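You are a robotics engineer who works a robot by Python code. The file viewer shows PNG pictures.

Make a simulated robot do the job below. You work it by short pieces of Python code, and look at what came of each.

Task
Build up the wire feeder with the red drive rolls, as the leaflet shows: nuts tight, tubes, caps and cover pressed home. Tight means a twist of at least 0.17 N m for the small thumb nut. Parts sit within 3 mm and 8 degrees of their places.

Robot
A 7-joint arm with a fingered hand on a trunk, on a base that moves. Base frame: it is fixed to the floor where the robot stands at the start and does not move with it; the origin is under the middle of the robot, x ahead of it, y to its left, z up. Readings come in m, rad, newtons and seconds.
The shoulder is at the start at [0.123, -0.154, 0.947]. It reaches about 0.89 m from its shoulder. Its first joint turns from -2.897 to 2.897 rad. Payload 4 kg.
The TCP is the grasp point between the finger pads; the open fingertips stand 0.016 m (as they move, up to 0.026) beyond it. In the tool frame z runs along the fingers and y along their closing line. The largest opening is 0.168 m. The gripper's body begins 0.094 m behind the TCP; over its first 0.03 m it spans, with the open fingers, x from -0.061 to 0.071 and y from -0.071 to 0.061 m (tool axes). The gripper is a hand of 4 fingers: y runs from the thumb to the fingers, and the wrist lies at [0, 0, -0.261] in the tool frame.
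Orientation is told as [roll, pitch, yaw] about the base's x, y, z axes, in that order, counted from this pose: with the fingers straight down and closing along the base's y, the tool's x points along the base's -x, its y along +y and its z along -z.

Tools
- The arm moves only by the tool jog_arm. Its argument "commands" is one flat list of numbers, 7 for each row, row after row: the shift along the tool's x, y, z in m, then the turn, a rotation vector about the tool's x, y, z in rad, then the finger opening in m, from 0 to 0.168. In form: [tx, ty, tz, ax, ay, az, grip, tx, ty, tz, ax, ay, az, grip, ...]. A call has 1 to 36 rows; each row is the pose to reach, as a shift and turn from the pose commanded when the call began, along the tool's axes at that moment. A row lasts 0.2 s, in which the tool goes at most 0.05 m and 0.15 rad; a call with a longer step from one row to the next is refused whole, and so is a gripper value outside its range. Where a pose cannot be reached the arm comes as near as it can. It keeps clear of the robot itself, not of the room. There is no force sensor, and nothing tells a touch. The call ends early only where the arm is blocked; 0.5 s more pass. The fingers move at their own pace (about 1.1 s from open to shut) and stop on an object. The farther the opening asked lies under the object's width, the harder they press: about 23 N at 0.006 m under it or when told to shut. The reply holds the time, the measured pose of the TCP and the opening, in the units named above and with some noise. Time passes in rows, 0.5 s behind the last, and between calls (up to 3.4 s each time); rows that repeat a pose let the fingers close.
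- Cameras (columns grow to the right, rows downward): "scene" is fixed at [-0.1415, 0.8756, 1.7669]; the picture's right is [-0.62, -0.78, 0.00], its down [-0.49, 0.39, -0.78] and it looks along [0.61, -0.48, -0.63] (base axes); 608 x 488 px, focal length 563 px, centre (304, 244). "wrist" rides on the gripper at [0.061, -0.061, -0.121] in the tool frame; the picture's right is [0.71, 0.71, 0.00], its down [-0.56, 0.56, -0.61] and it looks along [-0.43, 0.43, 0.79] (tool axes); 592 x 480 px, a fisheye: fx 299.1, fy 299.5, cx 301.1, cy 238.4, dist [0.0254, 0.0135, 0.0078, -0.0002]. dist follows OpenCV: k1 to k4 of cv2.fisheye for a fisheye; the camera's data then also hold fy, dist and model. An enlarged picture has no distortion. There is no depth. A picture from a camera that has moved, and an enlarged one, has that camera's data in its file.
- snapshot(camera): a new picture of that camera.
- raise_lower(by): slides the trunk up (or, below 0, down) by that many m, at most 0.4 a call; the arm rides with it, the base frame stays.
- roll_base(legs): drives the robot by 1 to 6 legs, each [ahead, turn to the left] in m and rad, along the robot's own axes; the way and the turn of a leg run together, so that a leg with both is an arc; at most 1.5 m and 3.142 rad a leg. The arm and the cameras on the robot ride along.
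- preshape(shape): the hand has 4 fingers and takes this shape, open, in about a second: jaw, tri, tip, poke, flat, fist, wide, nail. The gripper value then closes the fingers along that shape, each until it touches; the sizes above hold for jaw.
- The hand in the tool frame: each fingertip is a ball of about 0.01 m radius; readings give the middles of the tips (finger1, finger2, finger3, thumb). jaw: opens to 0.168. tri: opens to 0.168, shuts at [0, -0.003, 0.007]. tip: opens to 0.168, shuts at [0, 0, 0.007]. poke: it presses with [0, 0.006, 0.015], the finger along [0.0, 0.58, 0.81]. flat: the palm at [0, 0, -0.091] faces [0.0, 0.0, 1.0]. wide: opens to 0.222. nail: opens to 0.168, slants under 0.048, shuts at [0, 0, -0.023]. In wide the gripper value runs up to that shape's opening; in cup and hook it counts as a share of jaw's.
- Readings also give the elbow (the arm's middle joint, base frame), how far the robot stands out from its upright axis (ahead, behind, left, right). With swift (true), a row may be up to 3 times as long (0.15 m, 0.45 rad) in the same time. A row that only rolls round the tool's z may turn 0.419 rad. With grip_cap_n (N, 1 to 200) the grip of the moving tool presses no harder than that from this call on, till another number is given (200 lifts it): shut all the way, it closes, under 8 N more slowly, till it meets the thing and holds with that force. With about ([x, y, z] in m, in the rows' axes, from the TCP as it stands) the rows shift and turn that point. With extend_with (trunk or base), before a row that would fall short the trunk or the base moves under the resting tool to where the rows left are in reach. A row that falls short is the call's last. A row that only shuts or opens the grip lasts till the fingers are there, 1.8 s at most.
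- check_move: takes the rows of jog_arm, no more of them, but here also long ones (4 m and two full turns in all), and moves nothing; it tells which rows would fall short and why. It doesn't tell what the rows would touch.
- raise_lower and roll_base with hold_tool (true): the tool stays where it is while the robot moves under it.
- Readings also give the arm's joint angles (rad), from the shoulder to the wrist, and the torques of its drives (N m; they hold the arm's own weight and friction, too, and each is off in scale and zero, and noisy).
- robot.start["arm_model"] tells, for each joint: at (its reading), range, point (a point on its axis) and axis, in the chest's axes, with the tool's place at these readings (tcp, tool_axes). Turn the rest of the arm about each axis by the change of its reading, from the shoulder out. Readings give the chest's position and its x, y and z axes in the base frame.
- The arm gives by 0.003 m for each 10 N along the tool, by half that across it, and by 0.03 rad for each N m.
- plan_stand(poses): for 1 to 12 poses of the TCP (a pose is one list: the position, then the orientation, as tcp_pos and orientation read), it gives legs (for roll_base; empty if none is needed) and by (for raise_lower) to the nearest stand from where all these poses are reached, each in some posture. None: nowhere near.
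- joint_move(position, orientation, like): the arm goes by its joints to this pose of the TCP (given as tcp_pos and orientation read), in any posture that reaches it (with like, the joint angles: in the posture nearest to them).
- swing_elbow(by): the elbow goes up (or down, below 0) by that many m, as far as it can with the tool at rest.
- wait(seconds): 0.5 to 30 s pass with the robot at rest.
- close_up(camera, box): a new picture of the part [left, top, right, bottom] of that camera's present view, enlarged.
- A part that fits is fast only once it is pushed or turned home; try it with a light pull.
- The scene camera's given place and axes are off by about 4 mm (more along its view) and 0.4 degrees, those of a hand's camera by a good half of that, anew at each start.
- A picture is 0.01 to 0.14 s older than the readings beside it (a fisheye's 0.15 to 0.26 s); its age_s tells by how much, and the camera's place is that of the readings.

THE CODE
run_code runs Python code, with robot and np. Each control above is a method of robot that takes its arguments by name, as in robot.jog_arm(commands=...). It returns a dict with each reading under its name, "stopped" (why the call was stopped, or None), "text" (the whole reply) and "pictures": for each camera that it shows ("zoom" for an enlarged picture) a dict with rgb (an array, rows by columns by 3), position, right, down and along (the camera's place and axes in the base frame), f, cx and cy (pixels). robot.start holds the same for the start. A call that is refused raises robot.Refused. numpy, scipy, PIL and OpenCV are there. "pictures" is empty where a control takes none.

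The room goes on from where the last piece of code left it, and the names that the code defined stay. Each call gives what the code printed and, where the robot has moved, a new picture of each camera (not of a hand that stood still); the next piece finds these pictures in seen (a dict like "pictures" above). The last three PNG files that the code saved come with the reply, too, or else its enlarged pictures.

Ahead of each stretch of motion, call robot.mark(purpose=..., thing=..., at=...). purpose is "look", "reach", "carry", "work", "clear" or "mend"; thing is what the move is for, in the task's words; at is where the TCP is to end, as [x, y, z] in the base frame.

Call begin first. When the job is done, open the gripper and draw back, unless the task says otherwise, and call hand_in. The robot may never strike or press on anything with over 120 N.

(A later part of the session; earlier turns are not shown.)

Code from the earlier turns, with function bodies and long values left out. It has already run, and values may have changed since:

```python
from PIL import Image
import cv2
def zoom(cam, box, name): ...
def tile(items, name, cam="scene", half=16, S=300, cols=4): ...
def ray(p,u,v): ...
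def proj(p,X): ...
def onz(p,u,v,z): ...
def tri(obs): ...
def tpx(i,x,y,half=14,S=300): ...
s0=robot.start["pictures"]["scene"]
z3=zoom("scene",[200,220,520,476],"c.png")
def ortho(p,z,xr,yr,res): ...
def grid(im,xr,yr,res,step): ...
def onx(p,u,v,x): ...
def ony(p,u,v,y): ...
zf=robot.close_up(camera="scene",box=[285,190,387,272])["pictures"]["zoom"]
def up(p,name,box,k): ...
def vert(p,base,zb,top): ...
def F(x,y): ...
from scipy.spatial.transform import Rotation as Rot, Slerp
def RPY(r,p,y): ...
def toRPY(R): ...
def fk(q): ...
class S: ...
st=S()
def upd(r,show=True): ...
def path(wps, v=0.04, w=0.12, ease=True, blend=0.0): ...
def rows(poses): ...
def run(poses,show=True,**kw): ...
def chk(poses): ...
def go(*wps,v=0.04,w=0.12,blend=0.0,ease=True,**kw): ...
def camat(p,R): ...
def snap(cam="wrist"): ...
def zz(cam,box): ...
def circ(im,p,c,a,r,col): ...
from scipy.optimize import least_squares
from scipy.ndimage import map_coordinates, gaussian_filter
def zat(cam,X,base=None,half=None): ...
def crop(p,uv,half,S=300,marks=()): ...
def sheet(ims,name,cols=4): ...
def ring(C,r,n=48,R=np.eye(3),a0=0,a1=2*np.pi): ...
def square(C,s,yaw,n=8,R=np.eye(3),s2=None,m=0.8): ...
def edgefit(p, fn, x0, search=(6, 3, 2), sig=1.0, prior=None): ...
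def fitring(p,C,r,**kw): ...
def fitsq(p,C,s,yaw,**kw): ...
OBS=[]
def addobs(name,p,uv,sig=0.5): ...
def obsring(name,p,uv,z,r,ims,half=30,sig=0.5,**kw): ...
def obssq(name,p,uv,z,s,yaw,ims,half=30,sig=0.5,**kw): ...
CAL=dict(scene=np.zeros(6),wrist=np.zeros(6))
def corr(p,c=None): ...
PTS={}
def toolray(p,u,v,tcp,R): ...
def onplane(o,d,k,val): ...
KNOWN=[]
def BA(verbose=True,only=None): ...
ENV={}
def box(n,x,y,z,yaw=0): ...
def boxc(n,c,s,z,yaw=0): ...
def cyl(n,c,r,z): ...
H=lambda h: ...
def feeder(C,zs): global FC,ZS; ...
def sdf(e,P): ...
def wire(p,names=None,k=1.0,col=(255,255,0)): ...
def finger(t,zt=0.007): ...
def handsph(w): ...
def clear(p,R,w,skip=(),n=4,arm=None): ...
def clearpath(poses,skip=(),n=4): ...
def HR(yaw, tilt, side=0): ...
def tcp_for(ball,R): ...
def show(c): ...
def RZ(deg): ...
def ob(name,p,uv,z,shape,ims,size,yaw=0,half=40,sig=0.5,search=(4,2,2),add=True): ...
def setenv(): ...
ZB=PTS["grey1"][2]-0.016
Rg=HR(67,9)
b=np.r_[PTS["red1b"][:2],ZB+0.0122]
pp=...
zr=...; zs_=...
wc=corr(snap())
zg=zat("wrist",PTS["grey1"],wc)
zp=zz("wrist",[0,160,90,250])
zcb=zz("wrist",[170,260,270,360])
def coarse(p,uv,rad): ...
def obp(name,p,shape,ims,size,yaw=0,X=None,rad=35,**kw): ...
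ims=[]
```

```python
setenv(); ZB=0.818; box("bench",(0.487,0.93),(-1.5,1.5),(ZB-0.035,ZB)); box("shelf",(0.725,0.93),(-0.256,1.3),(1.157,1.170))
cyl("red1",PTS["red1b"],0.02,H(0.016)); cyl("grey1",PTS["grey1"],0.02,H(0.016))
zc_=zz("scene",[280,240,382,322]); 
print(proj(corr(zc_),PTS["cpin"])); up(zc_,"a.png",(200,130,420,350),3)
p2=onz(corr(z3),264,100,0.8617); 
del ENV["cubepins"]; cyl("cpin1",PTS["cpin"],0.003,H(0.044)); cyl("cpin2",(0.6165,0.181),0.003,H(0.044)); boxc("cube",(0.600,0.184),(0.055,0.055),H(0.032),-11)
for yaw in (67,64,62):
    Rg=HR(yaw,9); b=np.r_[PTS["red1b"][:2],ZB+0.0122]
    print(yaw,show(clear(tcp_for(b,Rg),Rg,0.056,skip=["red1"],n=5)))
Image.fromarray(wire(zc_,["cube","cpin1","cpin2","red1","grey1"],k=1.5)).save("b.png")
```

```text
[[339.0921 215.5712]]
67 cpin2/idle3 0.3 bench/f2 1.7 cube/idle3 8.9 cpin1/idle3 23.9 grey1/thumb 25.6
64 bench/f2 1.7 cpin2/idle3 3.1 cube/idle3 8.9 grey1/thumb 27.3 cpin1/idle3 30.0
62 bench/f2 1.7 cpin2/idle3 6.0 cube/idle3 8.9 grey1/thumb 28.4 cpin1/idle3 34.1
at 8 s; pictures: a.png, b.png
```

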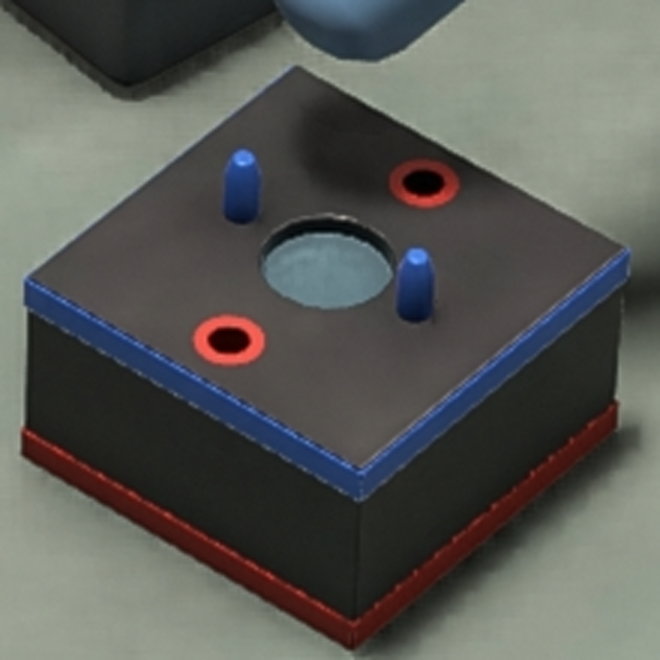

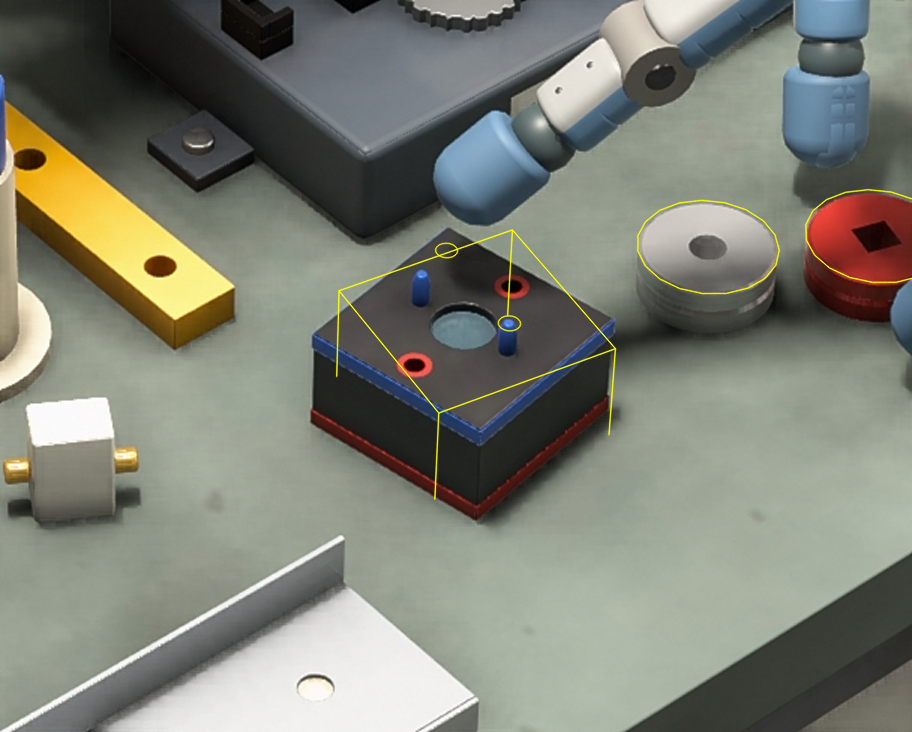

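```python
c=corr(zc_); U=lambda x,y:(200+(x+0.5)/3-0.5,130+(y+0.5)/3-0.5)
p2=onz(c,*U(242,156),0.8617); cs=[onz(c,*U(*uv),0.850) for uv in [(25,280),(360,470),(630,248),(297,66)]]; print(p2,cs)
cyl("cpin2",p2,0.003,H(0.044)); boxc("cube",np.mean(cs,0),(0.056,0.056),H(0.033),13)
Rg=HR(65,9); b=np.r_[PTS["red1b"][:2],ZB+0.0122]
print(show(clear(tcp_for(b,Rg),Rg,0.056,skip=["red1"],n=5)))
def meas(): return np.array(st.last["tcp_pos"]),RPY(*st.last["orientation"])
def offs(): return meas()[0]-st.p
T=tcp_for(b,Rg)-np.array([0.001,0.0003,0])
pp=path([(T,Rg,0.054)],v=0.008,ease=False)+[(T,Rg,0.03)]*3
r=run(pp)
zr=zz("wrist",[230,150,370,290]); Image.fromarray(zr["rgb"]).save("b.png")
zs_=zz("scene",[330,220,432,302]); Image.fromarray(zs_["rgb"]).save("c.png")
```

```text
[0.6139 0.1923 0.8617] [array([0.6228, 0.2229, 0.85  ]), array([0.5664, 0.212 , 0.85  ]), array([0.5766, 0.1543, 0.85  ]), array([0.6333, 0.1652, 0.85  ])]
bench/f2 1.7 cube/idle3 7.9 cpin2/idle3 12.3 grey1/thumb 26.7 cpin1/idle3 27.9
stopped None | tcp [0.5665 0.0567 0.8397] rpy [0.001, -0.155, 1.128] w 0.0432 | err mm [-1.3 -2.2  2.6] rot [-0.001  0.002 -0.006]
  q [1.426, -1.667, 1.236, 0.288, -1.185, 1.443, -1.269] tau [-1.04, -0.98, -17.04, -5.8, 0.08, -0.76, -0.12] elbow [0.3369, -0.0999, 1.0497] chest [-0.0002, -0.0, 0.9979]
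  tips [[0.1151, -0.0009, -0.0058], [0.0002, 0.0249, 0.0039], [-0.109, 0.0001, 0.0004], [-0.0006, -0.0263, 0.004]]
at 11 s; pictures: scene, wrist, b.png, c.png
```

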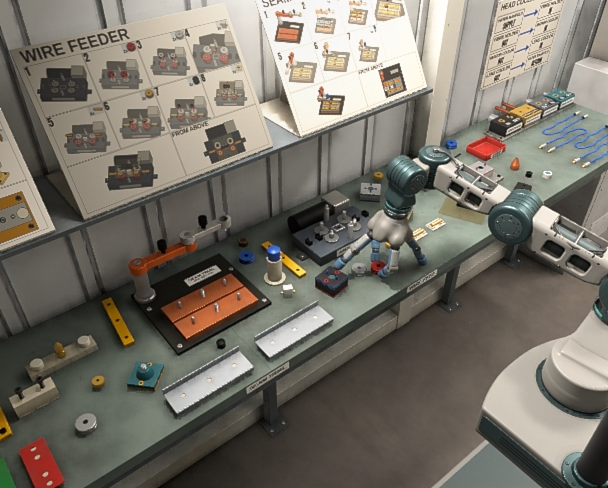

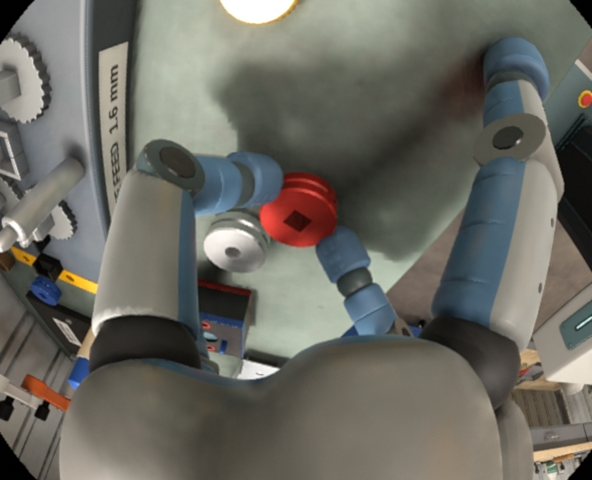

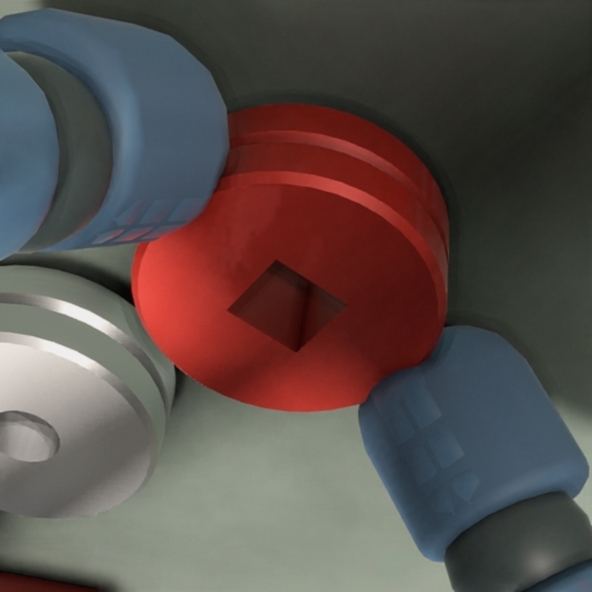

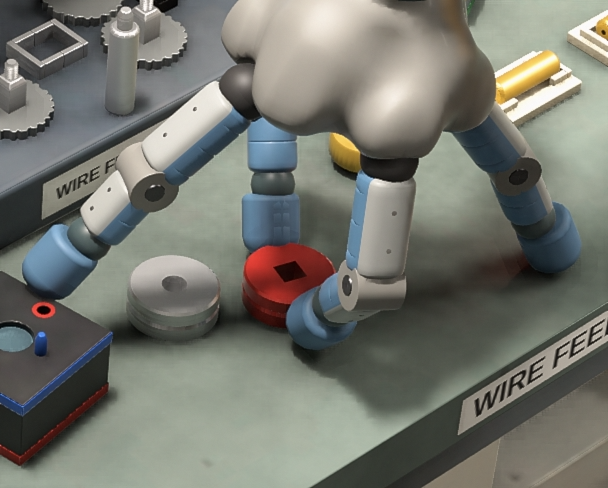

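```python
upd(robot.wait(seconds=0.5)); print(st.last["text"])
zc2=zz("scene",[280,240,382,322])
ims=[]
zr=zz("wrist",[230,150,370,290]); zs_=zz("scene",[330,220,432,302])
a=obp("h",zr,"sq",ims,0.0106,-17,X=PTS["red1b"]+[0,0,0.003],add=False); b_=obp("h",zs_,"sq",ims,0.0106,-17,X=PTS["red1b"]+[0,0,0.003],add=False,rad=12)
X,e=tri([(corr(zr),*a),(corr(zs_),*b_)]); p,R=meas(); print(X,e,R.T@(X-p))
Image.fromarray(np.hstack([zc_["rgb"],zc2["rgb"]])).save("a.png")
```

```text
stopped None | tcp [0.5658 0.0588 0.84  ] rpy [0.001, -0.156, 1.128] w 0.0432 | err mm [-2.  -0.1  2.9] rot [-0.001  0.001 -0.006]
  q [1.426, -1.667, 1.234, 0.288, -1.185, 1.442, -1.269] tau [-0.12, -1.03, -16.27, -5.46, -0.13, -0.48, -0.12] elbow [0.3369, -0.0999, 1.0497] chest [-0.0002, 0.0001, 0.9979]
  tips [[0.1153, 0.0001, -0.0057], [0.0002, 0.0249, 0.0039], [-0.107, -0.0004, -0.0001], [-0.0006, -0.0263, 0.004]]
clock: 11.1
tcp_pos: [0.5658, 0.0588, 0.84]
orientation: [0.001, -0.156, 1.128]
width: 0.0432
shape: tip
fingertips: [[0.1153, 0.0001, -0.0057], [0.0002, 0.0249, 0.0039], [-0.107, -0.0004, -0.0001], [-0.0006, -0.0263, 0.004]]
joint angles: [1.426, -1.667, 1.234, 0.288, -1.185, 1.442, -1.269]
joint torques: [-0.12, -1.03, -16.27, -5.46, -0.13, -0.48, -0.12]
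elbow: [0.3369, -0.0999, 1.0497]
trunk travel left (down, up): [-0.481, 0.109]
robot x, y, heading: [0.0025, -0.0048, 0.001]
stands out: [0.639, 0.255, 0.267, 0.267]
chest position: [-0.0002, 0.0001, 0.9979]
chest axes: [[1.0, -0.0001, 0.0002], [0.0001, 1.0, 0.0001], [-0.0002, -0.0001, 1.0]]
h [0.5699 0.0592 0.8367] size 0.0107 yaw -16.6 e 0.09
h [0.5691 0.0593 0.8367] size 0.0106 yaw -16.7 e 0.07
[0.5696 0.0592 0.8364] [0.0003, 0.0003] [-0.0014 -0.0033  0.0038]
at 11 s; pictures: scene, wrist, a.png
```

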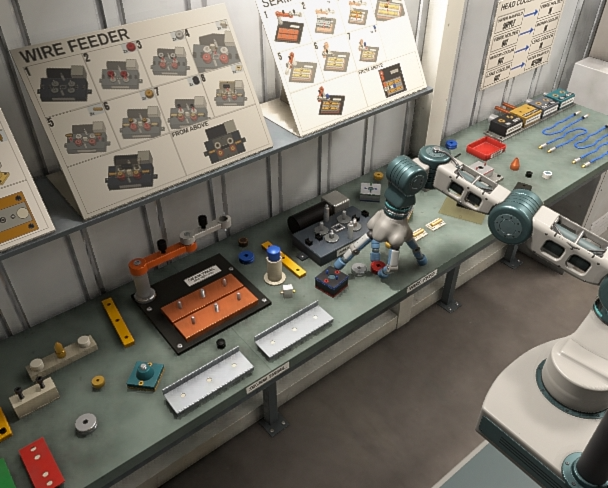

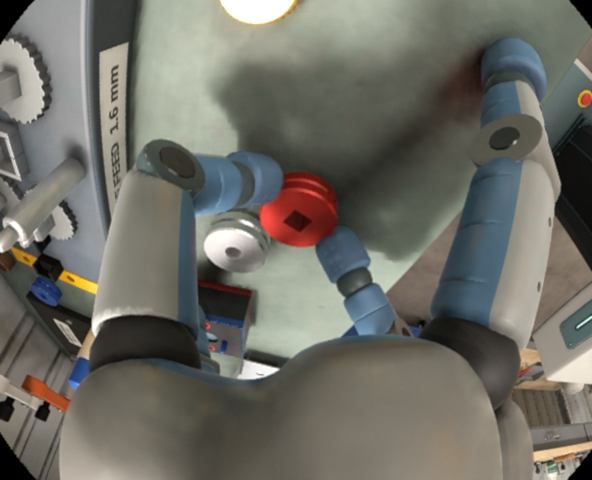

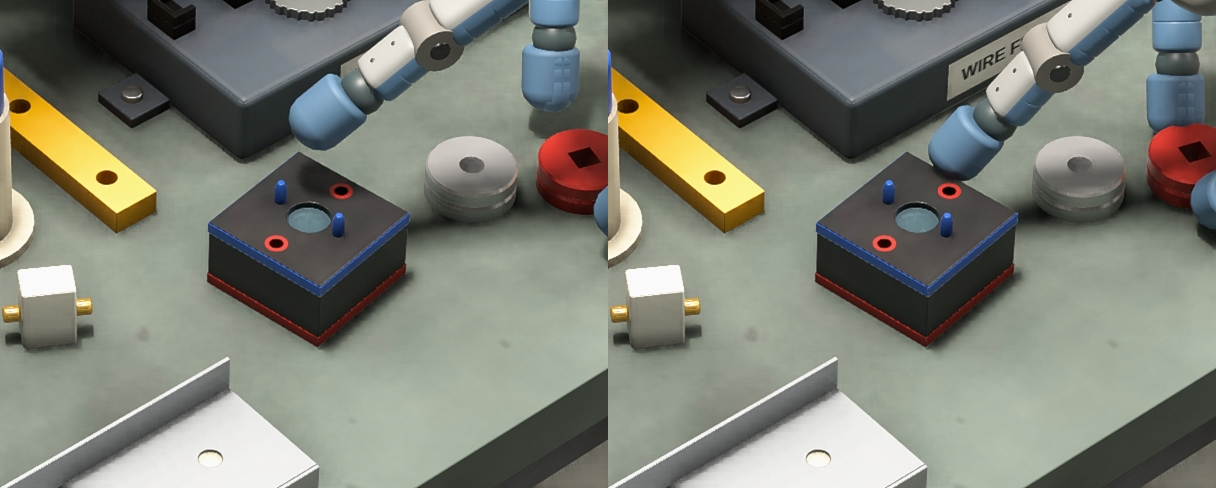

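```python
robot.mark(purpose="carry",thing="red drive roll",at=[0.708,0.0153,0.876])
st.held=0.036
r=go((st.p+[0,0,0.045],st.R,0.03),v=0.018)
zr=zz("wrist",[230,150,370,290]); Image.fromarray(zr["rgb"]).save("b.png")
zs_=zz("scene",[335,205,437,287]); Image.fromarray(zs_["rgb"]).save("c.png")
```

```text
stopped None | tcp [0.5676 0.0595 0.8827] rpy [0.002, -0.158, 1.134] w 0.0431 | err mm [-0.2  0.6  0.6] rot [ 0.002  0.001 -0.   ]
  q [1.346, -1.588, 1.07, 0.452, -1.19, 1.438, -1.269] tau [0.74, -0.42, -18.83, -6.88, 0.03, -0.21, -0.02] elbow [0.3344, -0.102, 1.0927] chest [0.0001, 0.0002, 0.9978]
  tips [[0.1077, 0.0004, -0.0001], [0.0002, 0.0249, 0.0039], [-0.0975, 0.0002, 0.005], [-0.0006, -0.0263, 0.004]]
at 12 s; pictures: scene, wrist, b.png, c.png
```

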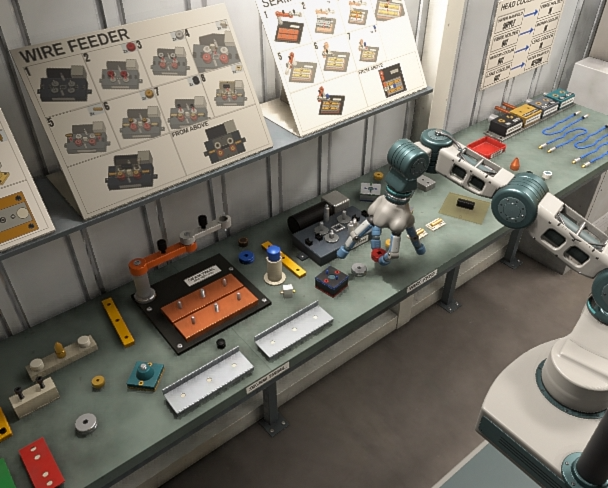

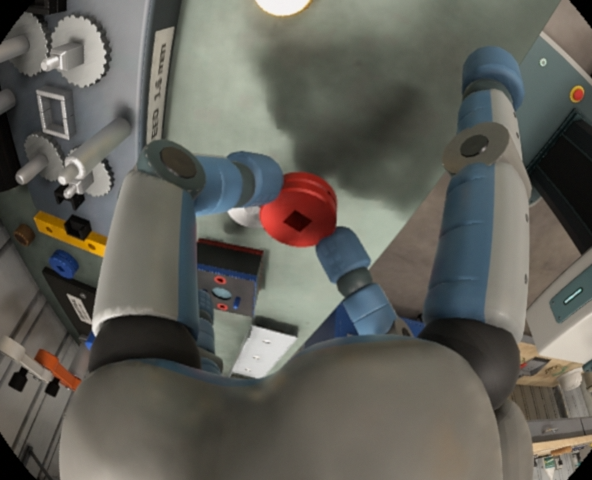

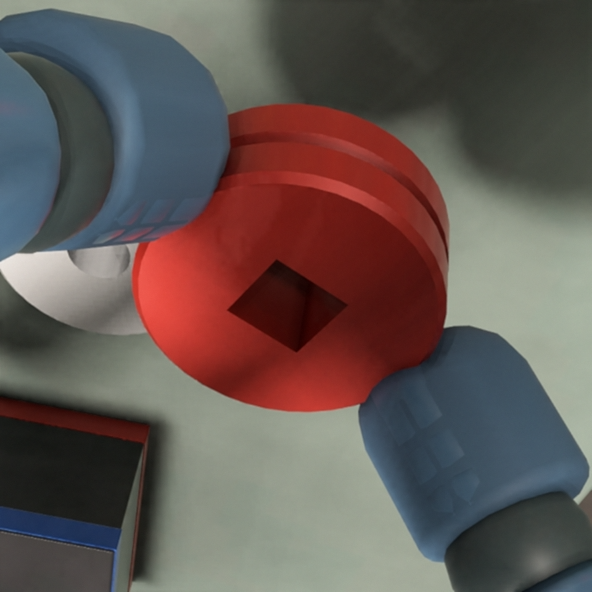

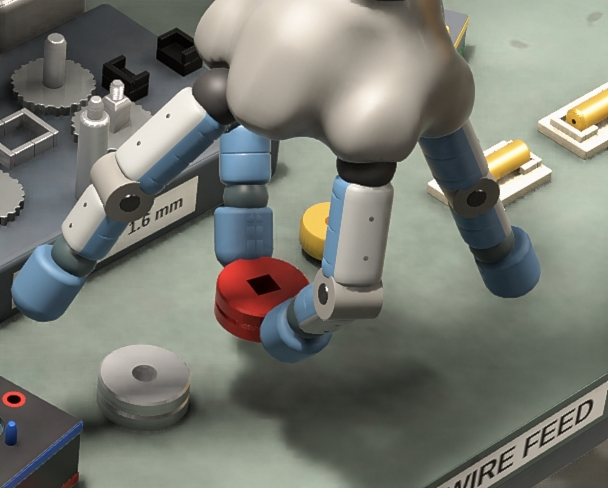

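```python
for i in range(2):
    r=robot.wait(seconds=0.5); upd(r,False); print(r["clock"],r["width"],r["fingertips"],r["tcp_pos"],r["orientation"])
```

```text
12.9 0.0431 [[0.1077, 0.0004, -0.0001], [0.0002, 0.0249, 0.0039], [-0.0975, 0.0002, 0.005], [-0.0006, -0.0263, 0.004]] [0.5676, 0.0592, 0.8826] [0.002, -0.158, 1.134]
13.4 0.0431 [[0.1077, 0.0004, -0.0001], [0.0002, 0.0249, 0.0039], [-0.0975, 0.0002, 0.005], [-0.0006, -0.0263, 0.004]] [0.5677, 0.0592, 0.8826] [0.002, -0.158, 1.134]
at 13 s; pictures: scene, wrist
```

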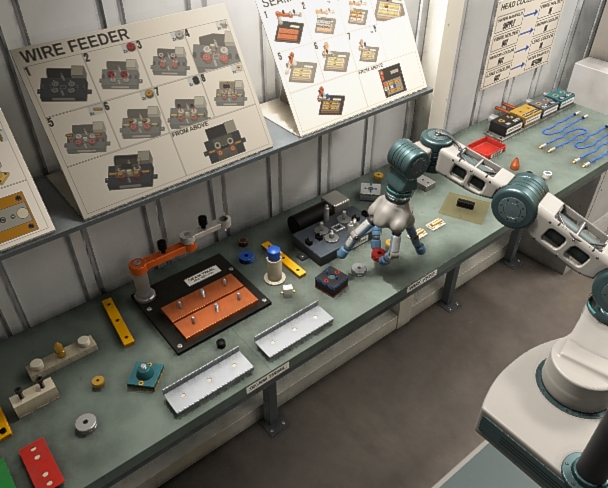

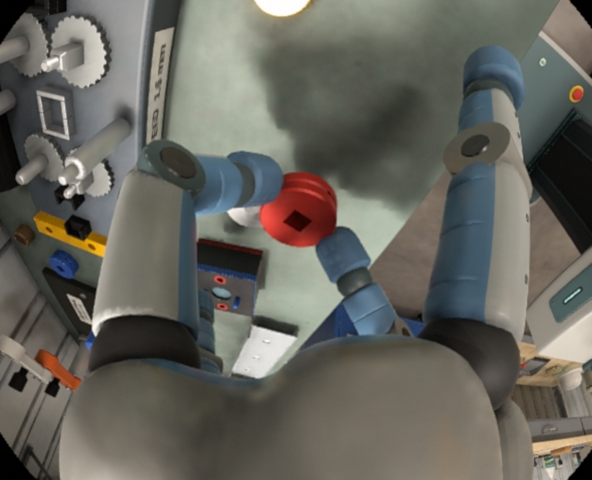

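```python
zd=zz("wrist",[25,10,115,100]); zd2=zz("wrist",[0,100,110,210])
def overlay(p,curves,k=1.5,col=(0,255,0)):
    c=corr(p); im=cv2.resize(p["rgb"],None,fx=k,fy=k,interpolation=cv2.INTER_CUBIC)
    for P in curves:
        uv=(proj(c,P)+0.5)*k-0.5; cv2.polylines(im,[np.round(uv*16).astype(np.int32)],False,col,1,cv2.LINE_AA,4)
    return im
D2=PTS["D2"]; zg_=ZS-0.0245
cur=[square([D2[0],D2[1],z],0.0098,0,n=2,m=1) for z in (zg_,zg_+0.0125)]+[ring(D2,0.002),ring([D2[0],D2[1],zg_],0.02)]
Image.fromarray(overlay(zd,cur)).save("a.png")
Image.fromarray(overlay(zd2,[ring(PTS[n],r) for n,r in (("D1",0.002),("P1",0.0035),("PF",0.002))])).save("b.png")
def multifit(views,fn,x0,search=(5,3,2),prior=None,sig=1.0):
    # views: list of (corrected picture, function x->list of outlines, weight)
    x=np.array(x0,float); x0=x.copy()
    imgs=[[gaussian_filter(v[0]["rgb"][:,:,k].astype(float),sig) for k in range(3)] for v in views]
    for s in search:
        E=[]
        for (p,key,wv),img in zip(views,imgs):
            e=[];N=[];Wt=[]
            for P in fn(x,key):
                uv=proj(p,P); t=np.gradient(uv,axis=0); t/=np.linalg.norm(t,axis=1)[:,None]+1e-9; nr=np.stack([-t[:,1],t[:,0]],1)
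                o=np.arange(-s-1,s+1.01,0.25); q=uv[:,None,:]+o[None,:,None]*nr[:,None,:]
                pr=np.stack([map_coordinates(c,[q[...,1],q[...,0]],order=1,mode="nearest") for c in img],-1)
                g=np.linalg.norm(pr[:,4:]-pr[:,:-4],axis=2); oo=o[2:-2]
                i=np.argmax(g*np.exp(-0.3*(oo/s)**2),1); gm=g[np.arange(len(i)),i]
                ww=np.clip(g-0.7*gm[:,None],0,None)*(abs(oo[None]-oo[i][:,None])<=1.5); off=(ww*oo).sum(1)/(ww.sum(1)+1e-9)
                e.append(uv+off[:,None]*nr);N.append(nr);Wt.append(np.clip(gm/6,0,1)*wv)
            E.append((np.vstack(e),np.vstack(N),np.concatenate(Wt)))
        def res(x):
            r=[((proj(p,np.vstack(fn(x,key)))-e)*nr).sum(1)*wt for (p,key,wv),(e,nr,wt) in zip(views,E)]
            if prior is not None: r.append((x-x0)*np.array(prior))
            return np.concatenate(r)
        so=least_squares(res,x,loss="cauchy",f_scale=0.5,x_scale="jac"); x=so.x
    return x,float(np.median(abs(so.fun)))
def sqsides(s,s2=None,n=7,m=0.75):
    P=square([0,0,0],s,0,n=n,m=m,s2=s2); return [P[i*n:(i+1)*n] for i in range(4)]
def place(x,curves):
    R=Rot.from_rotvec([x[3],x[4],0]).as_matrix()@RZ(np.degrees(x[5])); return [c@R.T+x[:3] for c in curves]
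def rollfn(x,key): return place(x,sqsides(x[6])+[ring([0,0,0],x[7],60)])
zr=zz("wrist",[230,150,370,290]); zs_=zz("scene",[335,205,437,287])
p,R=meas(); X0=p+R@np.array([-0.0014,-0.002,0.0038])
ims=[]; a=obp("h",zr,"sq",ims,0.0106,-17,X=X0,add=False); b_=obp("h",zs_,"sq",ims,0.0106,-17,X=X0,add=False,rad=12)
X0,e=tri([(corr(zr),*a),(corr(zs_),*b_)]); print(X0,e)
x,e=multifit([(corr(zr),0,0.5),(corr(zs_),0,1)],rollfn,np.r_[X0,0,0,np.radians(-16.6),0.0106,0.019]); print(x[:3],np.degrees(x[3:6]),x[6:],e,R.T@(x[:3]-p))
Image.fromarray(np.hstack([overlay(zr,rollfn(x,0),1)[:488],overlay(zs_,rollfn(x,0),1)])).save("c.png")
```

```text
h [0.5719 0.0598 0.8791] size 0.0107 yaw -16.2 e 0.09
h [0.5695 0.0609 0.8791] size 0.0105 yaw -16.3 e 0.07
[0.5711 0.0602 0.878 ] [0.0007, 0.0007]
[0.5715 0.061  0.8776] [ -1.1557  -0.2306 -16.7246] [0.0108 0.0188] 0.42406704363862013 [-0.0024 -0.0027  0.0054]
at 13 s; pictures: a.png, b.png, c.png
```

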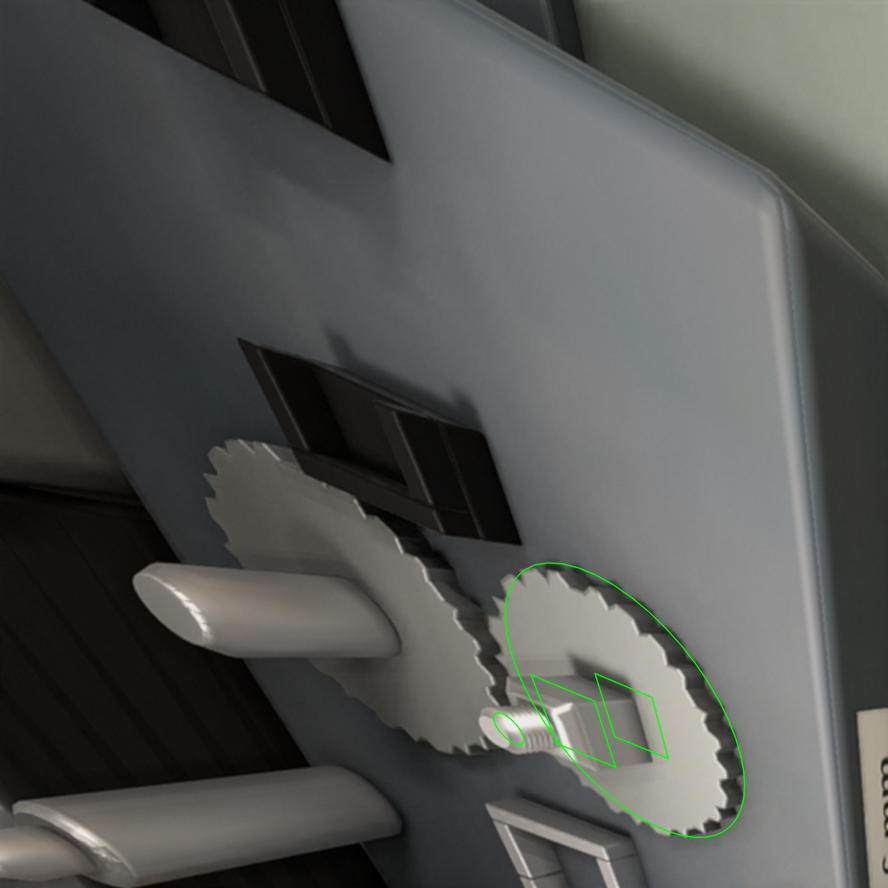

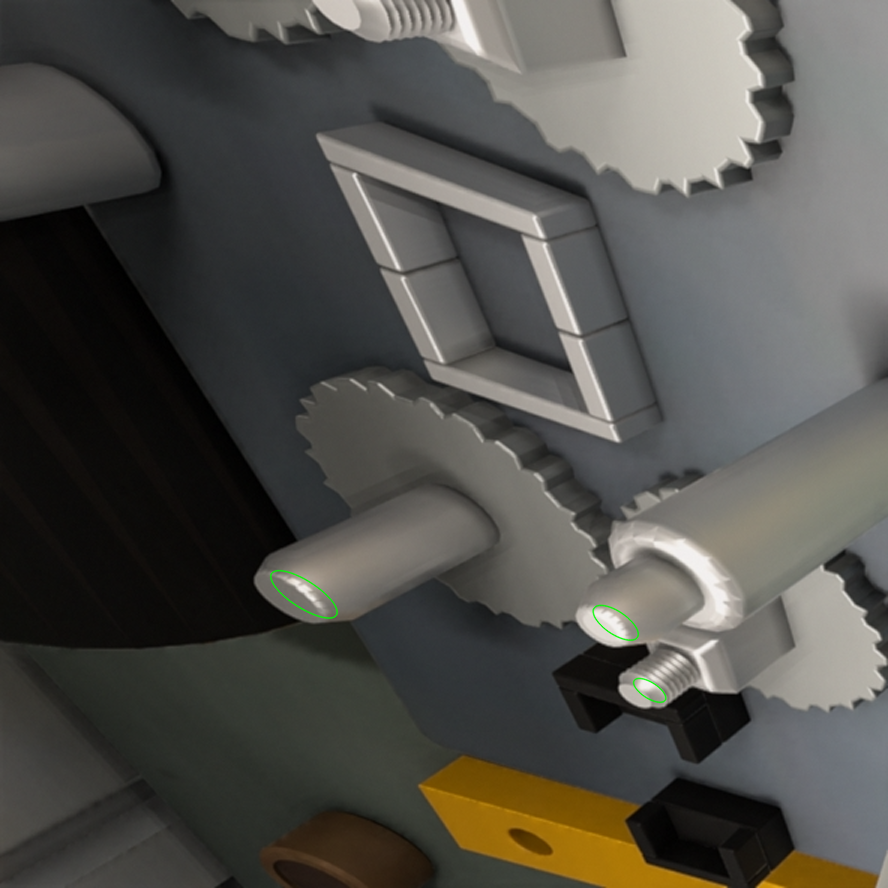

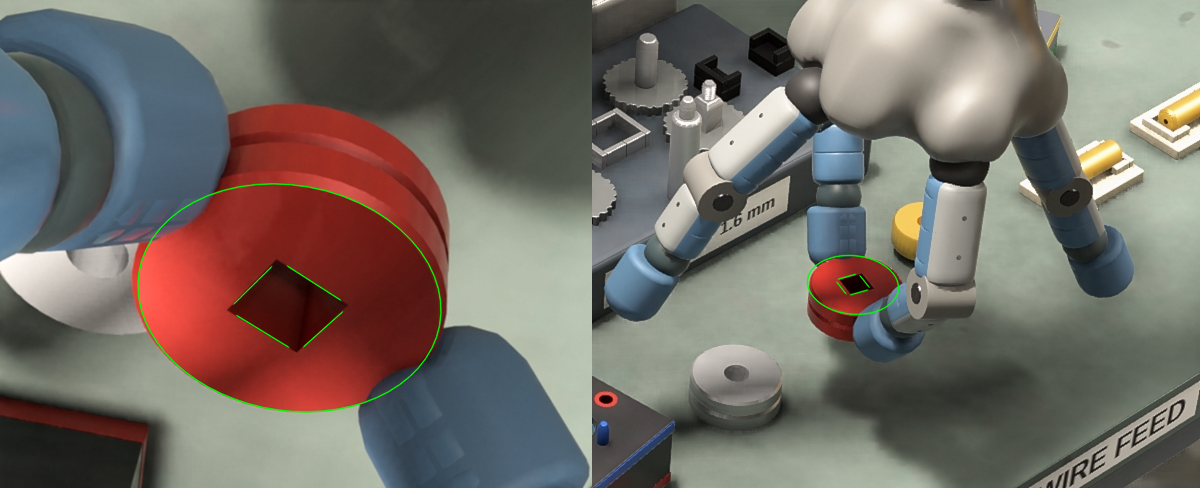

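```python
import inspect
cz=corr(zf)
print("gearbox front top",onx(cz,296,93,FC[0]+0.062),onx(cz,380,50,FC[0]+0.062))
# motor: end face in plane y
for y in (0.145,0.15,0.155): print("motor",y,[ony(cz,*uv,y) for uv in [(15,190),(28,157),(60,215),(48,262)]])
st.idle=[(0.124,-0.013),(0.124,-0.013)]; st.part=None; st.tip=None
def handsph(w):
    P=[];Rr=[];N=[]
    f,r=finger(w/2+0.0102) if st.tip is None else finger(*st.tip)
    for s,n in ((1,"f2"),(-1,"thumb")): P.append(np.c_[0*r,s*f[:,0],f[:,1]]);Rr.append(r);N+=[n]*len(r)
    for s,n,e in ((1,"idle1",st.idle[0]),(-1,"idle3",st.idle[1])):
        f,r=finger(*e); P.append(np.c_[s*f[:,0],0*r,f[:,1]]);Rr.append(r);N+=[n]*len(r)
    P.append(np.array([[0,0,-0.125],[0.07,-0.07,-0.132],[0,0,-0.18],[0,0,-0.22],[0,0,-0.261]]));Rr.append(np.array([0.057,0.024,0.036,0.042,0.047]));N+=["palm","cam","j7","j7","wrist"]
    if st.part is not None: P.append(st.part);Rr.append(np.zeros(len(st.part)));N+=["part"]*len(st.part)
    return np.vstack(P),np.concatenate(Rr),N
def sync_tips():
    t=np.array(st.last["fingertips"]); st.idle=[(abs(t[0,0]),t[0,2]),(abs(t[2,0]),t[2,2])]
def set_part(top,r,h):
    pts=np.vstack([ring(top+np.array([0,0,-dz]),rr,16) for dz in (0,h/2,h) for rr in (r,r*0.5)]); st.part=(pts-st.p)@st.R
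sync_tips(); st.held=0.04
top=np.array([0.5712,0.0604,0.878]); hold=st.R.T@(top-st.p); set_part(top,0.02,0.016); del ENV["red1"]
Rp=RZ(16.4+0.2-90)@st.R
def tcp_h(X,R): return np.array(X)-R@hold
hov=np.r_[PTS["D2"][:2],ZS+0.004+0.016]
mid=RZ(-35)@st.R
pp=path([(tcp_h([0.60,0.04,0.935],mid),mid,0.03),(tcp_h(hov+[-0.01,0,0.028],Rp),Rp,0.03),(tcp_h(hov,Rp),Rp,0.03,0.015)],w=0.14,blend=0.8)
print(show(clearpath(pp,n=6)))
print("seat",show(clear(tcp_h(np.r_[PTS["D2"][:2],ZS-0.0245+0.016],Rp),Rp,0.04,skip=["gD2","D2","gP2"],n=6)))
chk(pp)
```

```text
gearbox front top [0.7914 0.0132 0.8781] [ 0.7914 -0.0391  0.88  ]
motor 0.145 [array([0.8335, 0.145 , 0.8586]), array([0.8234, 0.145 , 0.8829]), array([0.8003, 0.145 , 0.864 ]), array([0.8094, 0.145 , 0.8318])]
motor 0.15 [array([0.8268, 0.15  , 0.8648]), array([0.8168, 0.15  , 0.8889]), array([0.7938, 0.15  , 0.8702]), array([0.8029, 0.15  , 0.8382])]
motor 0.155 [array([0.8202, 0.155 , 0.871 ]), array([0.8102, 0.155 , 0.8949]), array([0.7874, 0.155 , 0.8763]), array([0.7964, 0.155 , 0.8446])]
D2/part 6.2 pinF/f2 8.7 shelf/wrist 11.8 postF/f2 13.6 leaf0/wrist 14.3 P2/part 16.1
seat gearbox/idle3 0.4 socket/f2 1.7 block/part 4.5 clipi2/part 4.6 motor/idle3 5.8 postF/f2 11.0
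13 rows: every row is in reach
fingertips at the last pose, as now bent (base frame): [[0.601, 0.034, 0.889], [0.711, 0.043, 0.902], [0.803, 0.004, 0.916], [0.703, -0.008, 0.902]]
at 13 s; pictures: scene, wrist
```

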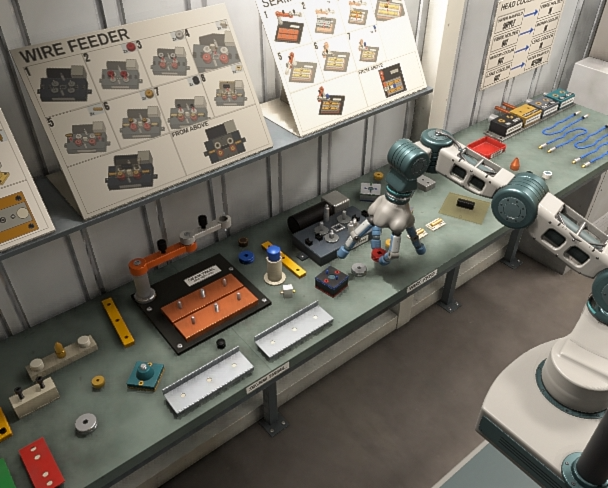

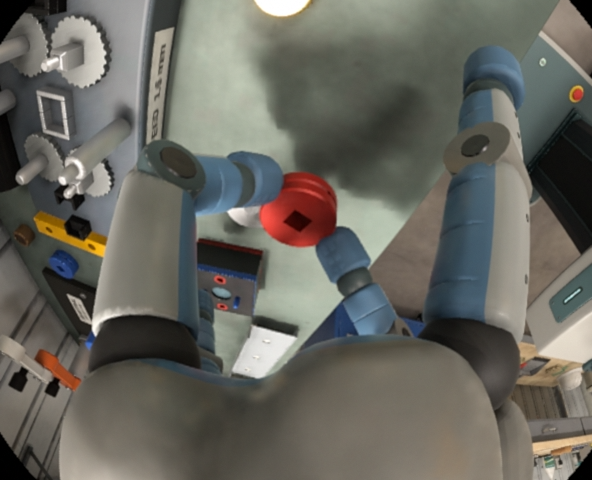

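```python
box("gearbox",(FC[0]+0.06,FC[0]+0.12),(FC[1]-0.105,FC[1]-0.04),(ZB,0.880)); box("motor",(FC[0]+0.065,FC[0]+0.115),(FC[1]-0.045,FC[1]+0.09),(ZB,0.879))
r=run(pp)
def look(X,half=70,names=("b.png","c.png")):
    global zr,zs_
    zr=zat("wrist",X,corr(snap()),half); zs_=zat("scene",X,corr(s0))
    Image.fromarray(zr["rgb"]).save(names[0]); Image.fromarray(cv2.resize(zs_["rgb"],None,fx=1.5,fy=1.5,interpolation=cv2.INTER_CUBIC)).save(names[1])
look(hov-[0,0,0.02],90)
zw_=zat("scene",[0.68,0.02,1.15],corr(s0)); Image.fromarray(zw_["rgb"]).save("a.png")
```

```text
stopped None | tcp [0.7065 0.0184 0.9041] rpy [-0.003, -0.159, -0.148] w 0.0431 | err mm [-0.1  0.4 -1.3] rot [-0.003 -0.001 -0.002]
  q [0.834, -1.038, 1.183, 0.159, -0.63, 1.669, -0.595] tau [0.79, -0.59, -19.76, -7.28, 0.15, -0.18, -0.11] elbow [0.4231, -0.071, 1.0646] chest [-0.0005, -0.0008, 1.0013]
  tips [[0.1077, 0.0004, -0.0001], [0.0002, 0.0249, 0.0039], [-0.0975, 0.0002, 0.005], [-0.0006, -0.0263, 0.004]]
at 16 s; pictures: scene, wrist, b.png, c.png, a.png
```

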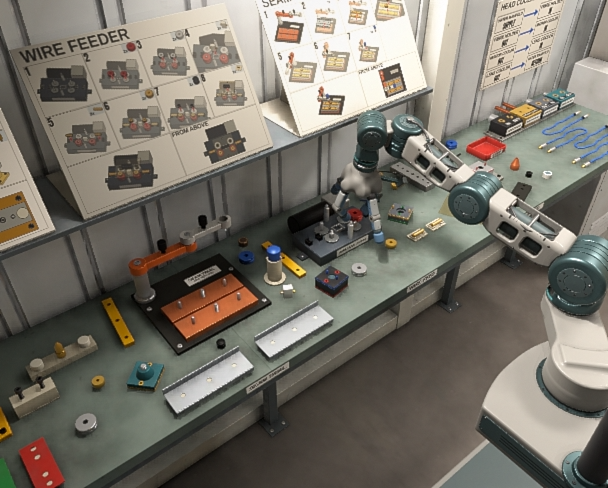

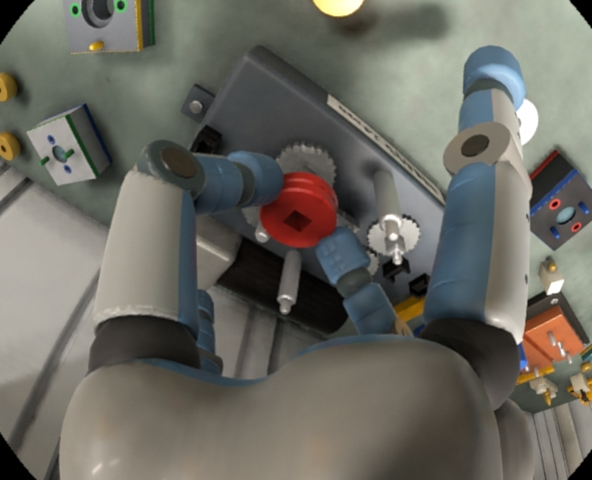

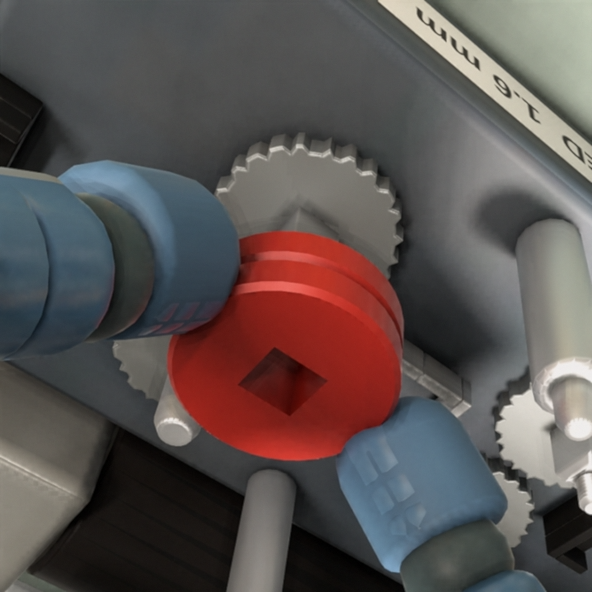

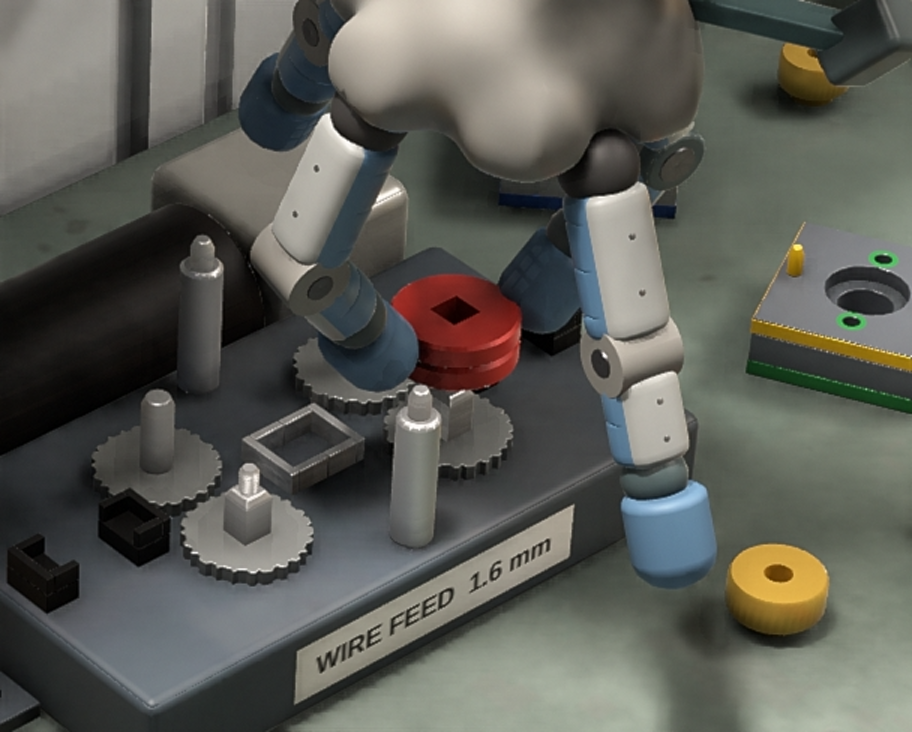

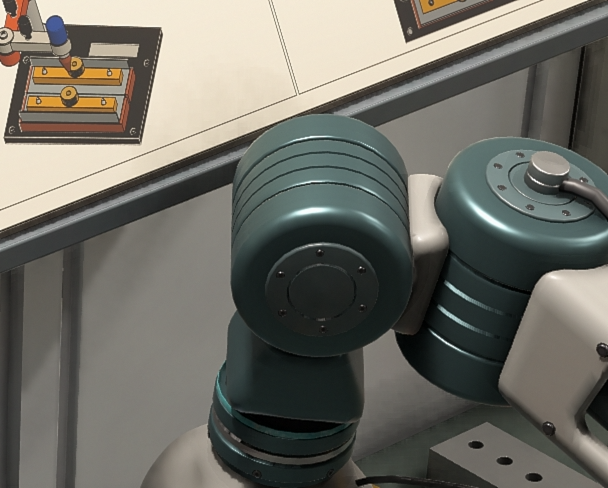

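```python
src=inspect.getsource(BA) if False else None
VIEWP=0.0007
def BA(verbose=True,only=None):
    names=sorted({o["n"] for o in OBS}); names=[n for n in names if sum(o["n"]==n for o in OBS)>1]
    obs=[o for o in OBS if o["n"] in names]
    X0=[tri([(corr(o["p"]),*o["uv"]) for o in obs if o["n"]==n])[0] for n in names]
    key=lambda o:tuple(np.round(o["p"]["position"],4))
    views=sorted({key(o) for o in obs if o["kind"]=="wrist"})
    nv=len(views)
    x0=np.r_[CAL["scene"],CAL["wrist"],np.zeros(6*nv),np.ravel(X0)]
    ps_=np.r_[0.004,0.004,0.008,[0.006]*3,0.0025,0.0025,0.0025,[0.004]*3,np.tile([VIEWP]*3+[0.0015]*3,nv)]
    ii=np.array([names.index(o["n"]) for o in obs]); vi=np.array([views.index(key(o)) if o["kind"]=="wrist" else nv for o in obs])
    RC=np.array([np.stack([o["p"]["right"],o["p"]["down"],o["p"]["along"]],1) for o in obs]); U,_,Vt=np.linalg.svd(RC); RC=U@Vt
    PC=np.array([o["p"]["position"] for o in obs]); ff=np.array([o["p"]["f"] for o in obs]); sg=np.array([o["sig"] for o in obs])
    nn=np.array([ray(dict(o["p"],right=[1,0,0],down=[0,1,0],along=[0,0,1]),*o["uv"])[1] for o in obs]); nn=nn[:,:2]/nn[:,2:]
    def res(x):
        X=x[12+6*nv:].reshape(-1,3)[ii]
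        c=np.vstack([x[6:12]+x[12:12+6*nv].reshape(-1,6),x[:6]])[vi]
        Y=np.einsum("nji,nj->ni",RC,X-PC)-c[:,:3]; Y=Rot.from_rotvec(-c[:,3:]).apply(Y)
        r=(Y[:,:2]/Y[:,2:]-nn)*(ff/sg)[:,None]
        k=[(proj(corr(p,x[:6] if abs(p["position"][2]-1.7669)<1e-3 else x[6:12]),X)[0]-uv)/s for p,X,uv,s in KNOWN]
        return np.r_[np.ravel(r),np.ravel(k),x[:12+6*nv]/ps_]
    so=least_squares(res,x0,loss="soft_l1",f_scale=2,x_scale=0.001); x=so.x
    CAL["scene"]=x[:6];CAL["wrist"]=x[6:12]
    cov=np.linalg.inv(so.jac.T@so.jac); sd=np.sqrt(np.diag(cov))
    for i,n in enumerate(names): PTS[n]=x[12+6*nv+3*i:15+6*nv+3*i]
    if verbose:
        print("scene",CAL["scene"],sd[:6]);print("wrist",CAL["wrist"],sd[6:12])
        print("views mm",np.round(x[12:12+6*nv].reshape(-1,6)[:,:3]*1e3,1).tolist())
        for i,n in enumerate(names):
            if only is None or n in only: print(n,PTS[n],"sd",np.round(sd[12+6*nv+3*i:15+6*nv+3*i]*1e3,1),"res",[round(float(np.linalg.norm(so.fun[2*j:2*j+2])*o["sig"]),1) for j,o in enumerate(obs) if o["n"]==n])
wc=corr(snap()); ims=[]; ZP={}
for n in ("P2","PF","D1","PB"):
    ZP[n]=zat("wrist",PTS[n],wc); uv=proj(corr(ZP[n]),PTS[n])[0]; print(n,uv)
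    ims.append(crop(ZP[n],uv,50,300,[(proj(corr(ZP[n]),ring(PTS[n],0.0035 if n[1] in "12" and n[0]=="P" else 0.002)),(0,255,0))]))
for n in ("P2","PF","D1","PB","P1","D2"):
    uv=proj(corr(zf),PTS[n])[0]; ims.append(crop(zf,uv,15,300,[(proj(corr(zf),ring(PTS[n],0.0035 if n[1] in "12" and n[0]=="P" else 0.002)),(0,255,0))]))
sheet(ims,"a.png",4)
```

```text
P2 [302.7113 293.1829]
PF [282.4664 296.5797]
D1 [278.4434 285.7363]
PB [302.9029 279.6223]
at 16 s; pictures: a.png
```

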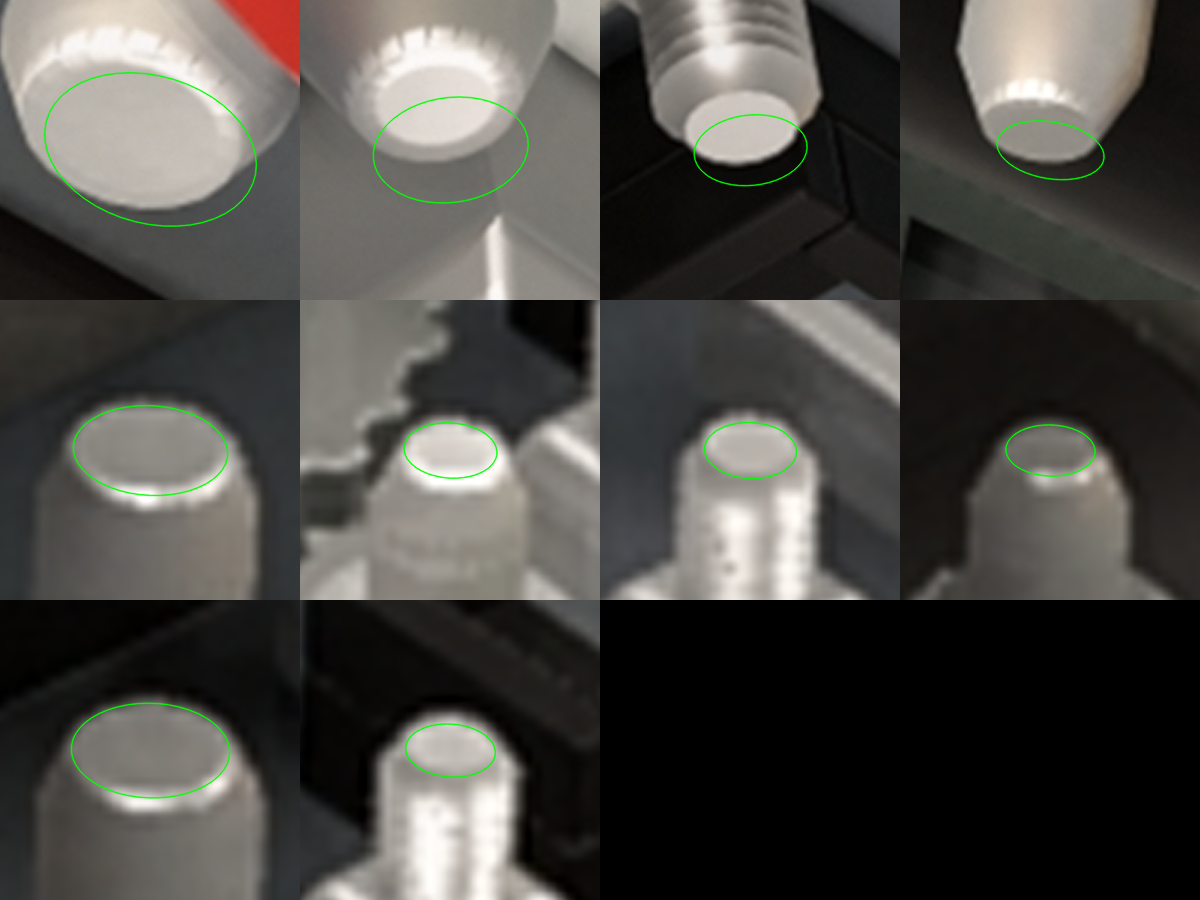

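```python
for n,d in (("P2",(-12,-13)),("PF",(-15,-43)),("D1",(-8,-23)),("PB",(-10,-17))):
    addobs(n,ZP[n],proj(corr(ZP[n]),PTS[n])[0]+np.array(d)/3,0.8)
for o in OBS:
    if o["kind"]=="scene" and o["n"] in ("P1","P2","D1","D2","PF","PB"): o["sig"]=0.4
ims=[]; zr=zz("wrist",[230,150,370,290])
obp("h1",zr,"sq",ims,0.0106,0,X=hov); obp("h1",zs_,"sq",ims,0.0106,0,X=hov,rad=12); sheet(ims,"a.png",2)
BA(only=["h1","P1","P2","D1","D2","PF","PB","grey1"])
print("offset mm",(PTS["h1"]-PTS["D2"])*1e3)
```

```text
h1 [0.7089 0.0151 0.9013] size 0.0108 yaw 0.6 e 0.11
h1 [0.7096 0.0154 0.9013] size 0.0104 yaw 0.1 e 0.06
scene [ 0.0006  0.002  -0.0017  0.004   0.0066  0.0009] [0.0028 0.0029 0.0034 0.0022 0.002  0.0023]
wrist [-0.0018 -0.0001  0.0017 -0.0016  0.006  -0.0011] [0.0008 0.0011 0.0011 0.0018 0.0019 0.0023]
views mm [[0.3, 0.2, -0.3], [-0.2, -0.7, 0.7], [-0.2, 0.1, 0.0], [-0.0, -0.2, -0.0], [-0.1, 0.3, -0.1], [0.1, 0.3, -0.1]]
D1 [0.7083 0.0949 0.8822] sd [0.9 0.8 1.6] res [0.0, 0.6, 0.4, 0.1]
D2 [0.7085 0.0148 0.8824] sd [0.9 0.8 1.6] res [0.2, 1.5, 0.6, 0.7]
P1 [0.7491 0.0951 0.8842] sd [1.  0.9 1.7] res [0.1, 1.1]
P2 [0.7493 0.0151 0.8842] sd [1.  0.8 1.6] res [0.5, 1.2, 1.5, 0.7, 0.5]
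PB [0.7768 0.055  0.9081] sd [1.  0.9 1.6] res [0.1, 0.4, 0.1]
PF [0.681  0.0548 0.9078] sd [0.8 0.8 1.5] res [0.2, 2.0, 1.2, 0.4]
grey1 [0.5953 0.1002 0.8349] sd [0.8 0.7 1.6] res [0.1, 0.1, 0.4, 0.1, 0.1, 0.1]
h1 [0.7084 0.0155 0.9026] sd [0.9 0.8 1.6] res [0.0, 0.1]
offset mm [-0.0825  0.6509 20.2654]
at 16 s; pictures: a.png
```

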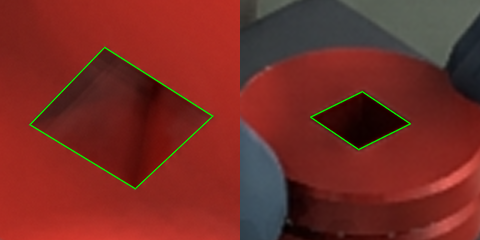

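```python
P0=st.p.copy()
r=go((P0+[0.0001,-0.00065,-0.004],st.R,0.03),(P0+[0.0001,-0.00065,-0.0255],st.R,0.03),v=0.007)
look(PTS["D2"],90)
ims=[]; X=PTS["D2"]+[0,0,-0.0052]
a=obp("h",zr,"sq",ims,0.0106,0,X=X,add=False); b_=obp("h",zs_,"sq",ims,0.0106,0,X=X,add=False,rad=8); print(tri([(corr(zr),*a),(corr(zs_),*b_)]))
```

```text
stopped None | tcp [0.7066 0.0167 0.8802] rpy [0.002, -0.155, -0.148] w 0.0429 | err mm [-0.1 -0.7  0.3] rot [ 0.002  0.002 -0.001]
  q [0.826, -1.009, 1.22, 0.154, -0.766, 1.641, -0.478] tau [1.22, -0.42, -19.08, -7.68, 0.16, -0.07, 0.0] elbow [0.4268, -0.0733, 1.0509] chest [0.0011, 0.0006, 0.9946]
  tips [[0.1077, 0.0004, -0.0001], [0.0002, 0.0249, 0.0039], [-0.0975, 0.0002, 0.005], [-0.0006, -0.0263, 0.004]]
h [0.7073 0.0145 0.8772] size 0.0107 yaw 0.4 e 0.09
h [0.7089 0.0143 0.8772] size 0.0105 yaw 1.7 e 0.11
(array([0.708 , 0.0147, 0.8772]), [0.0006, 0.0006])
at 18 s; pictures: scene, wrist, b.png, c.png
```

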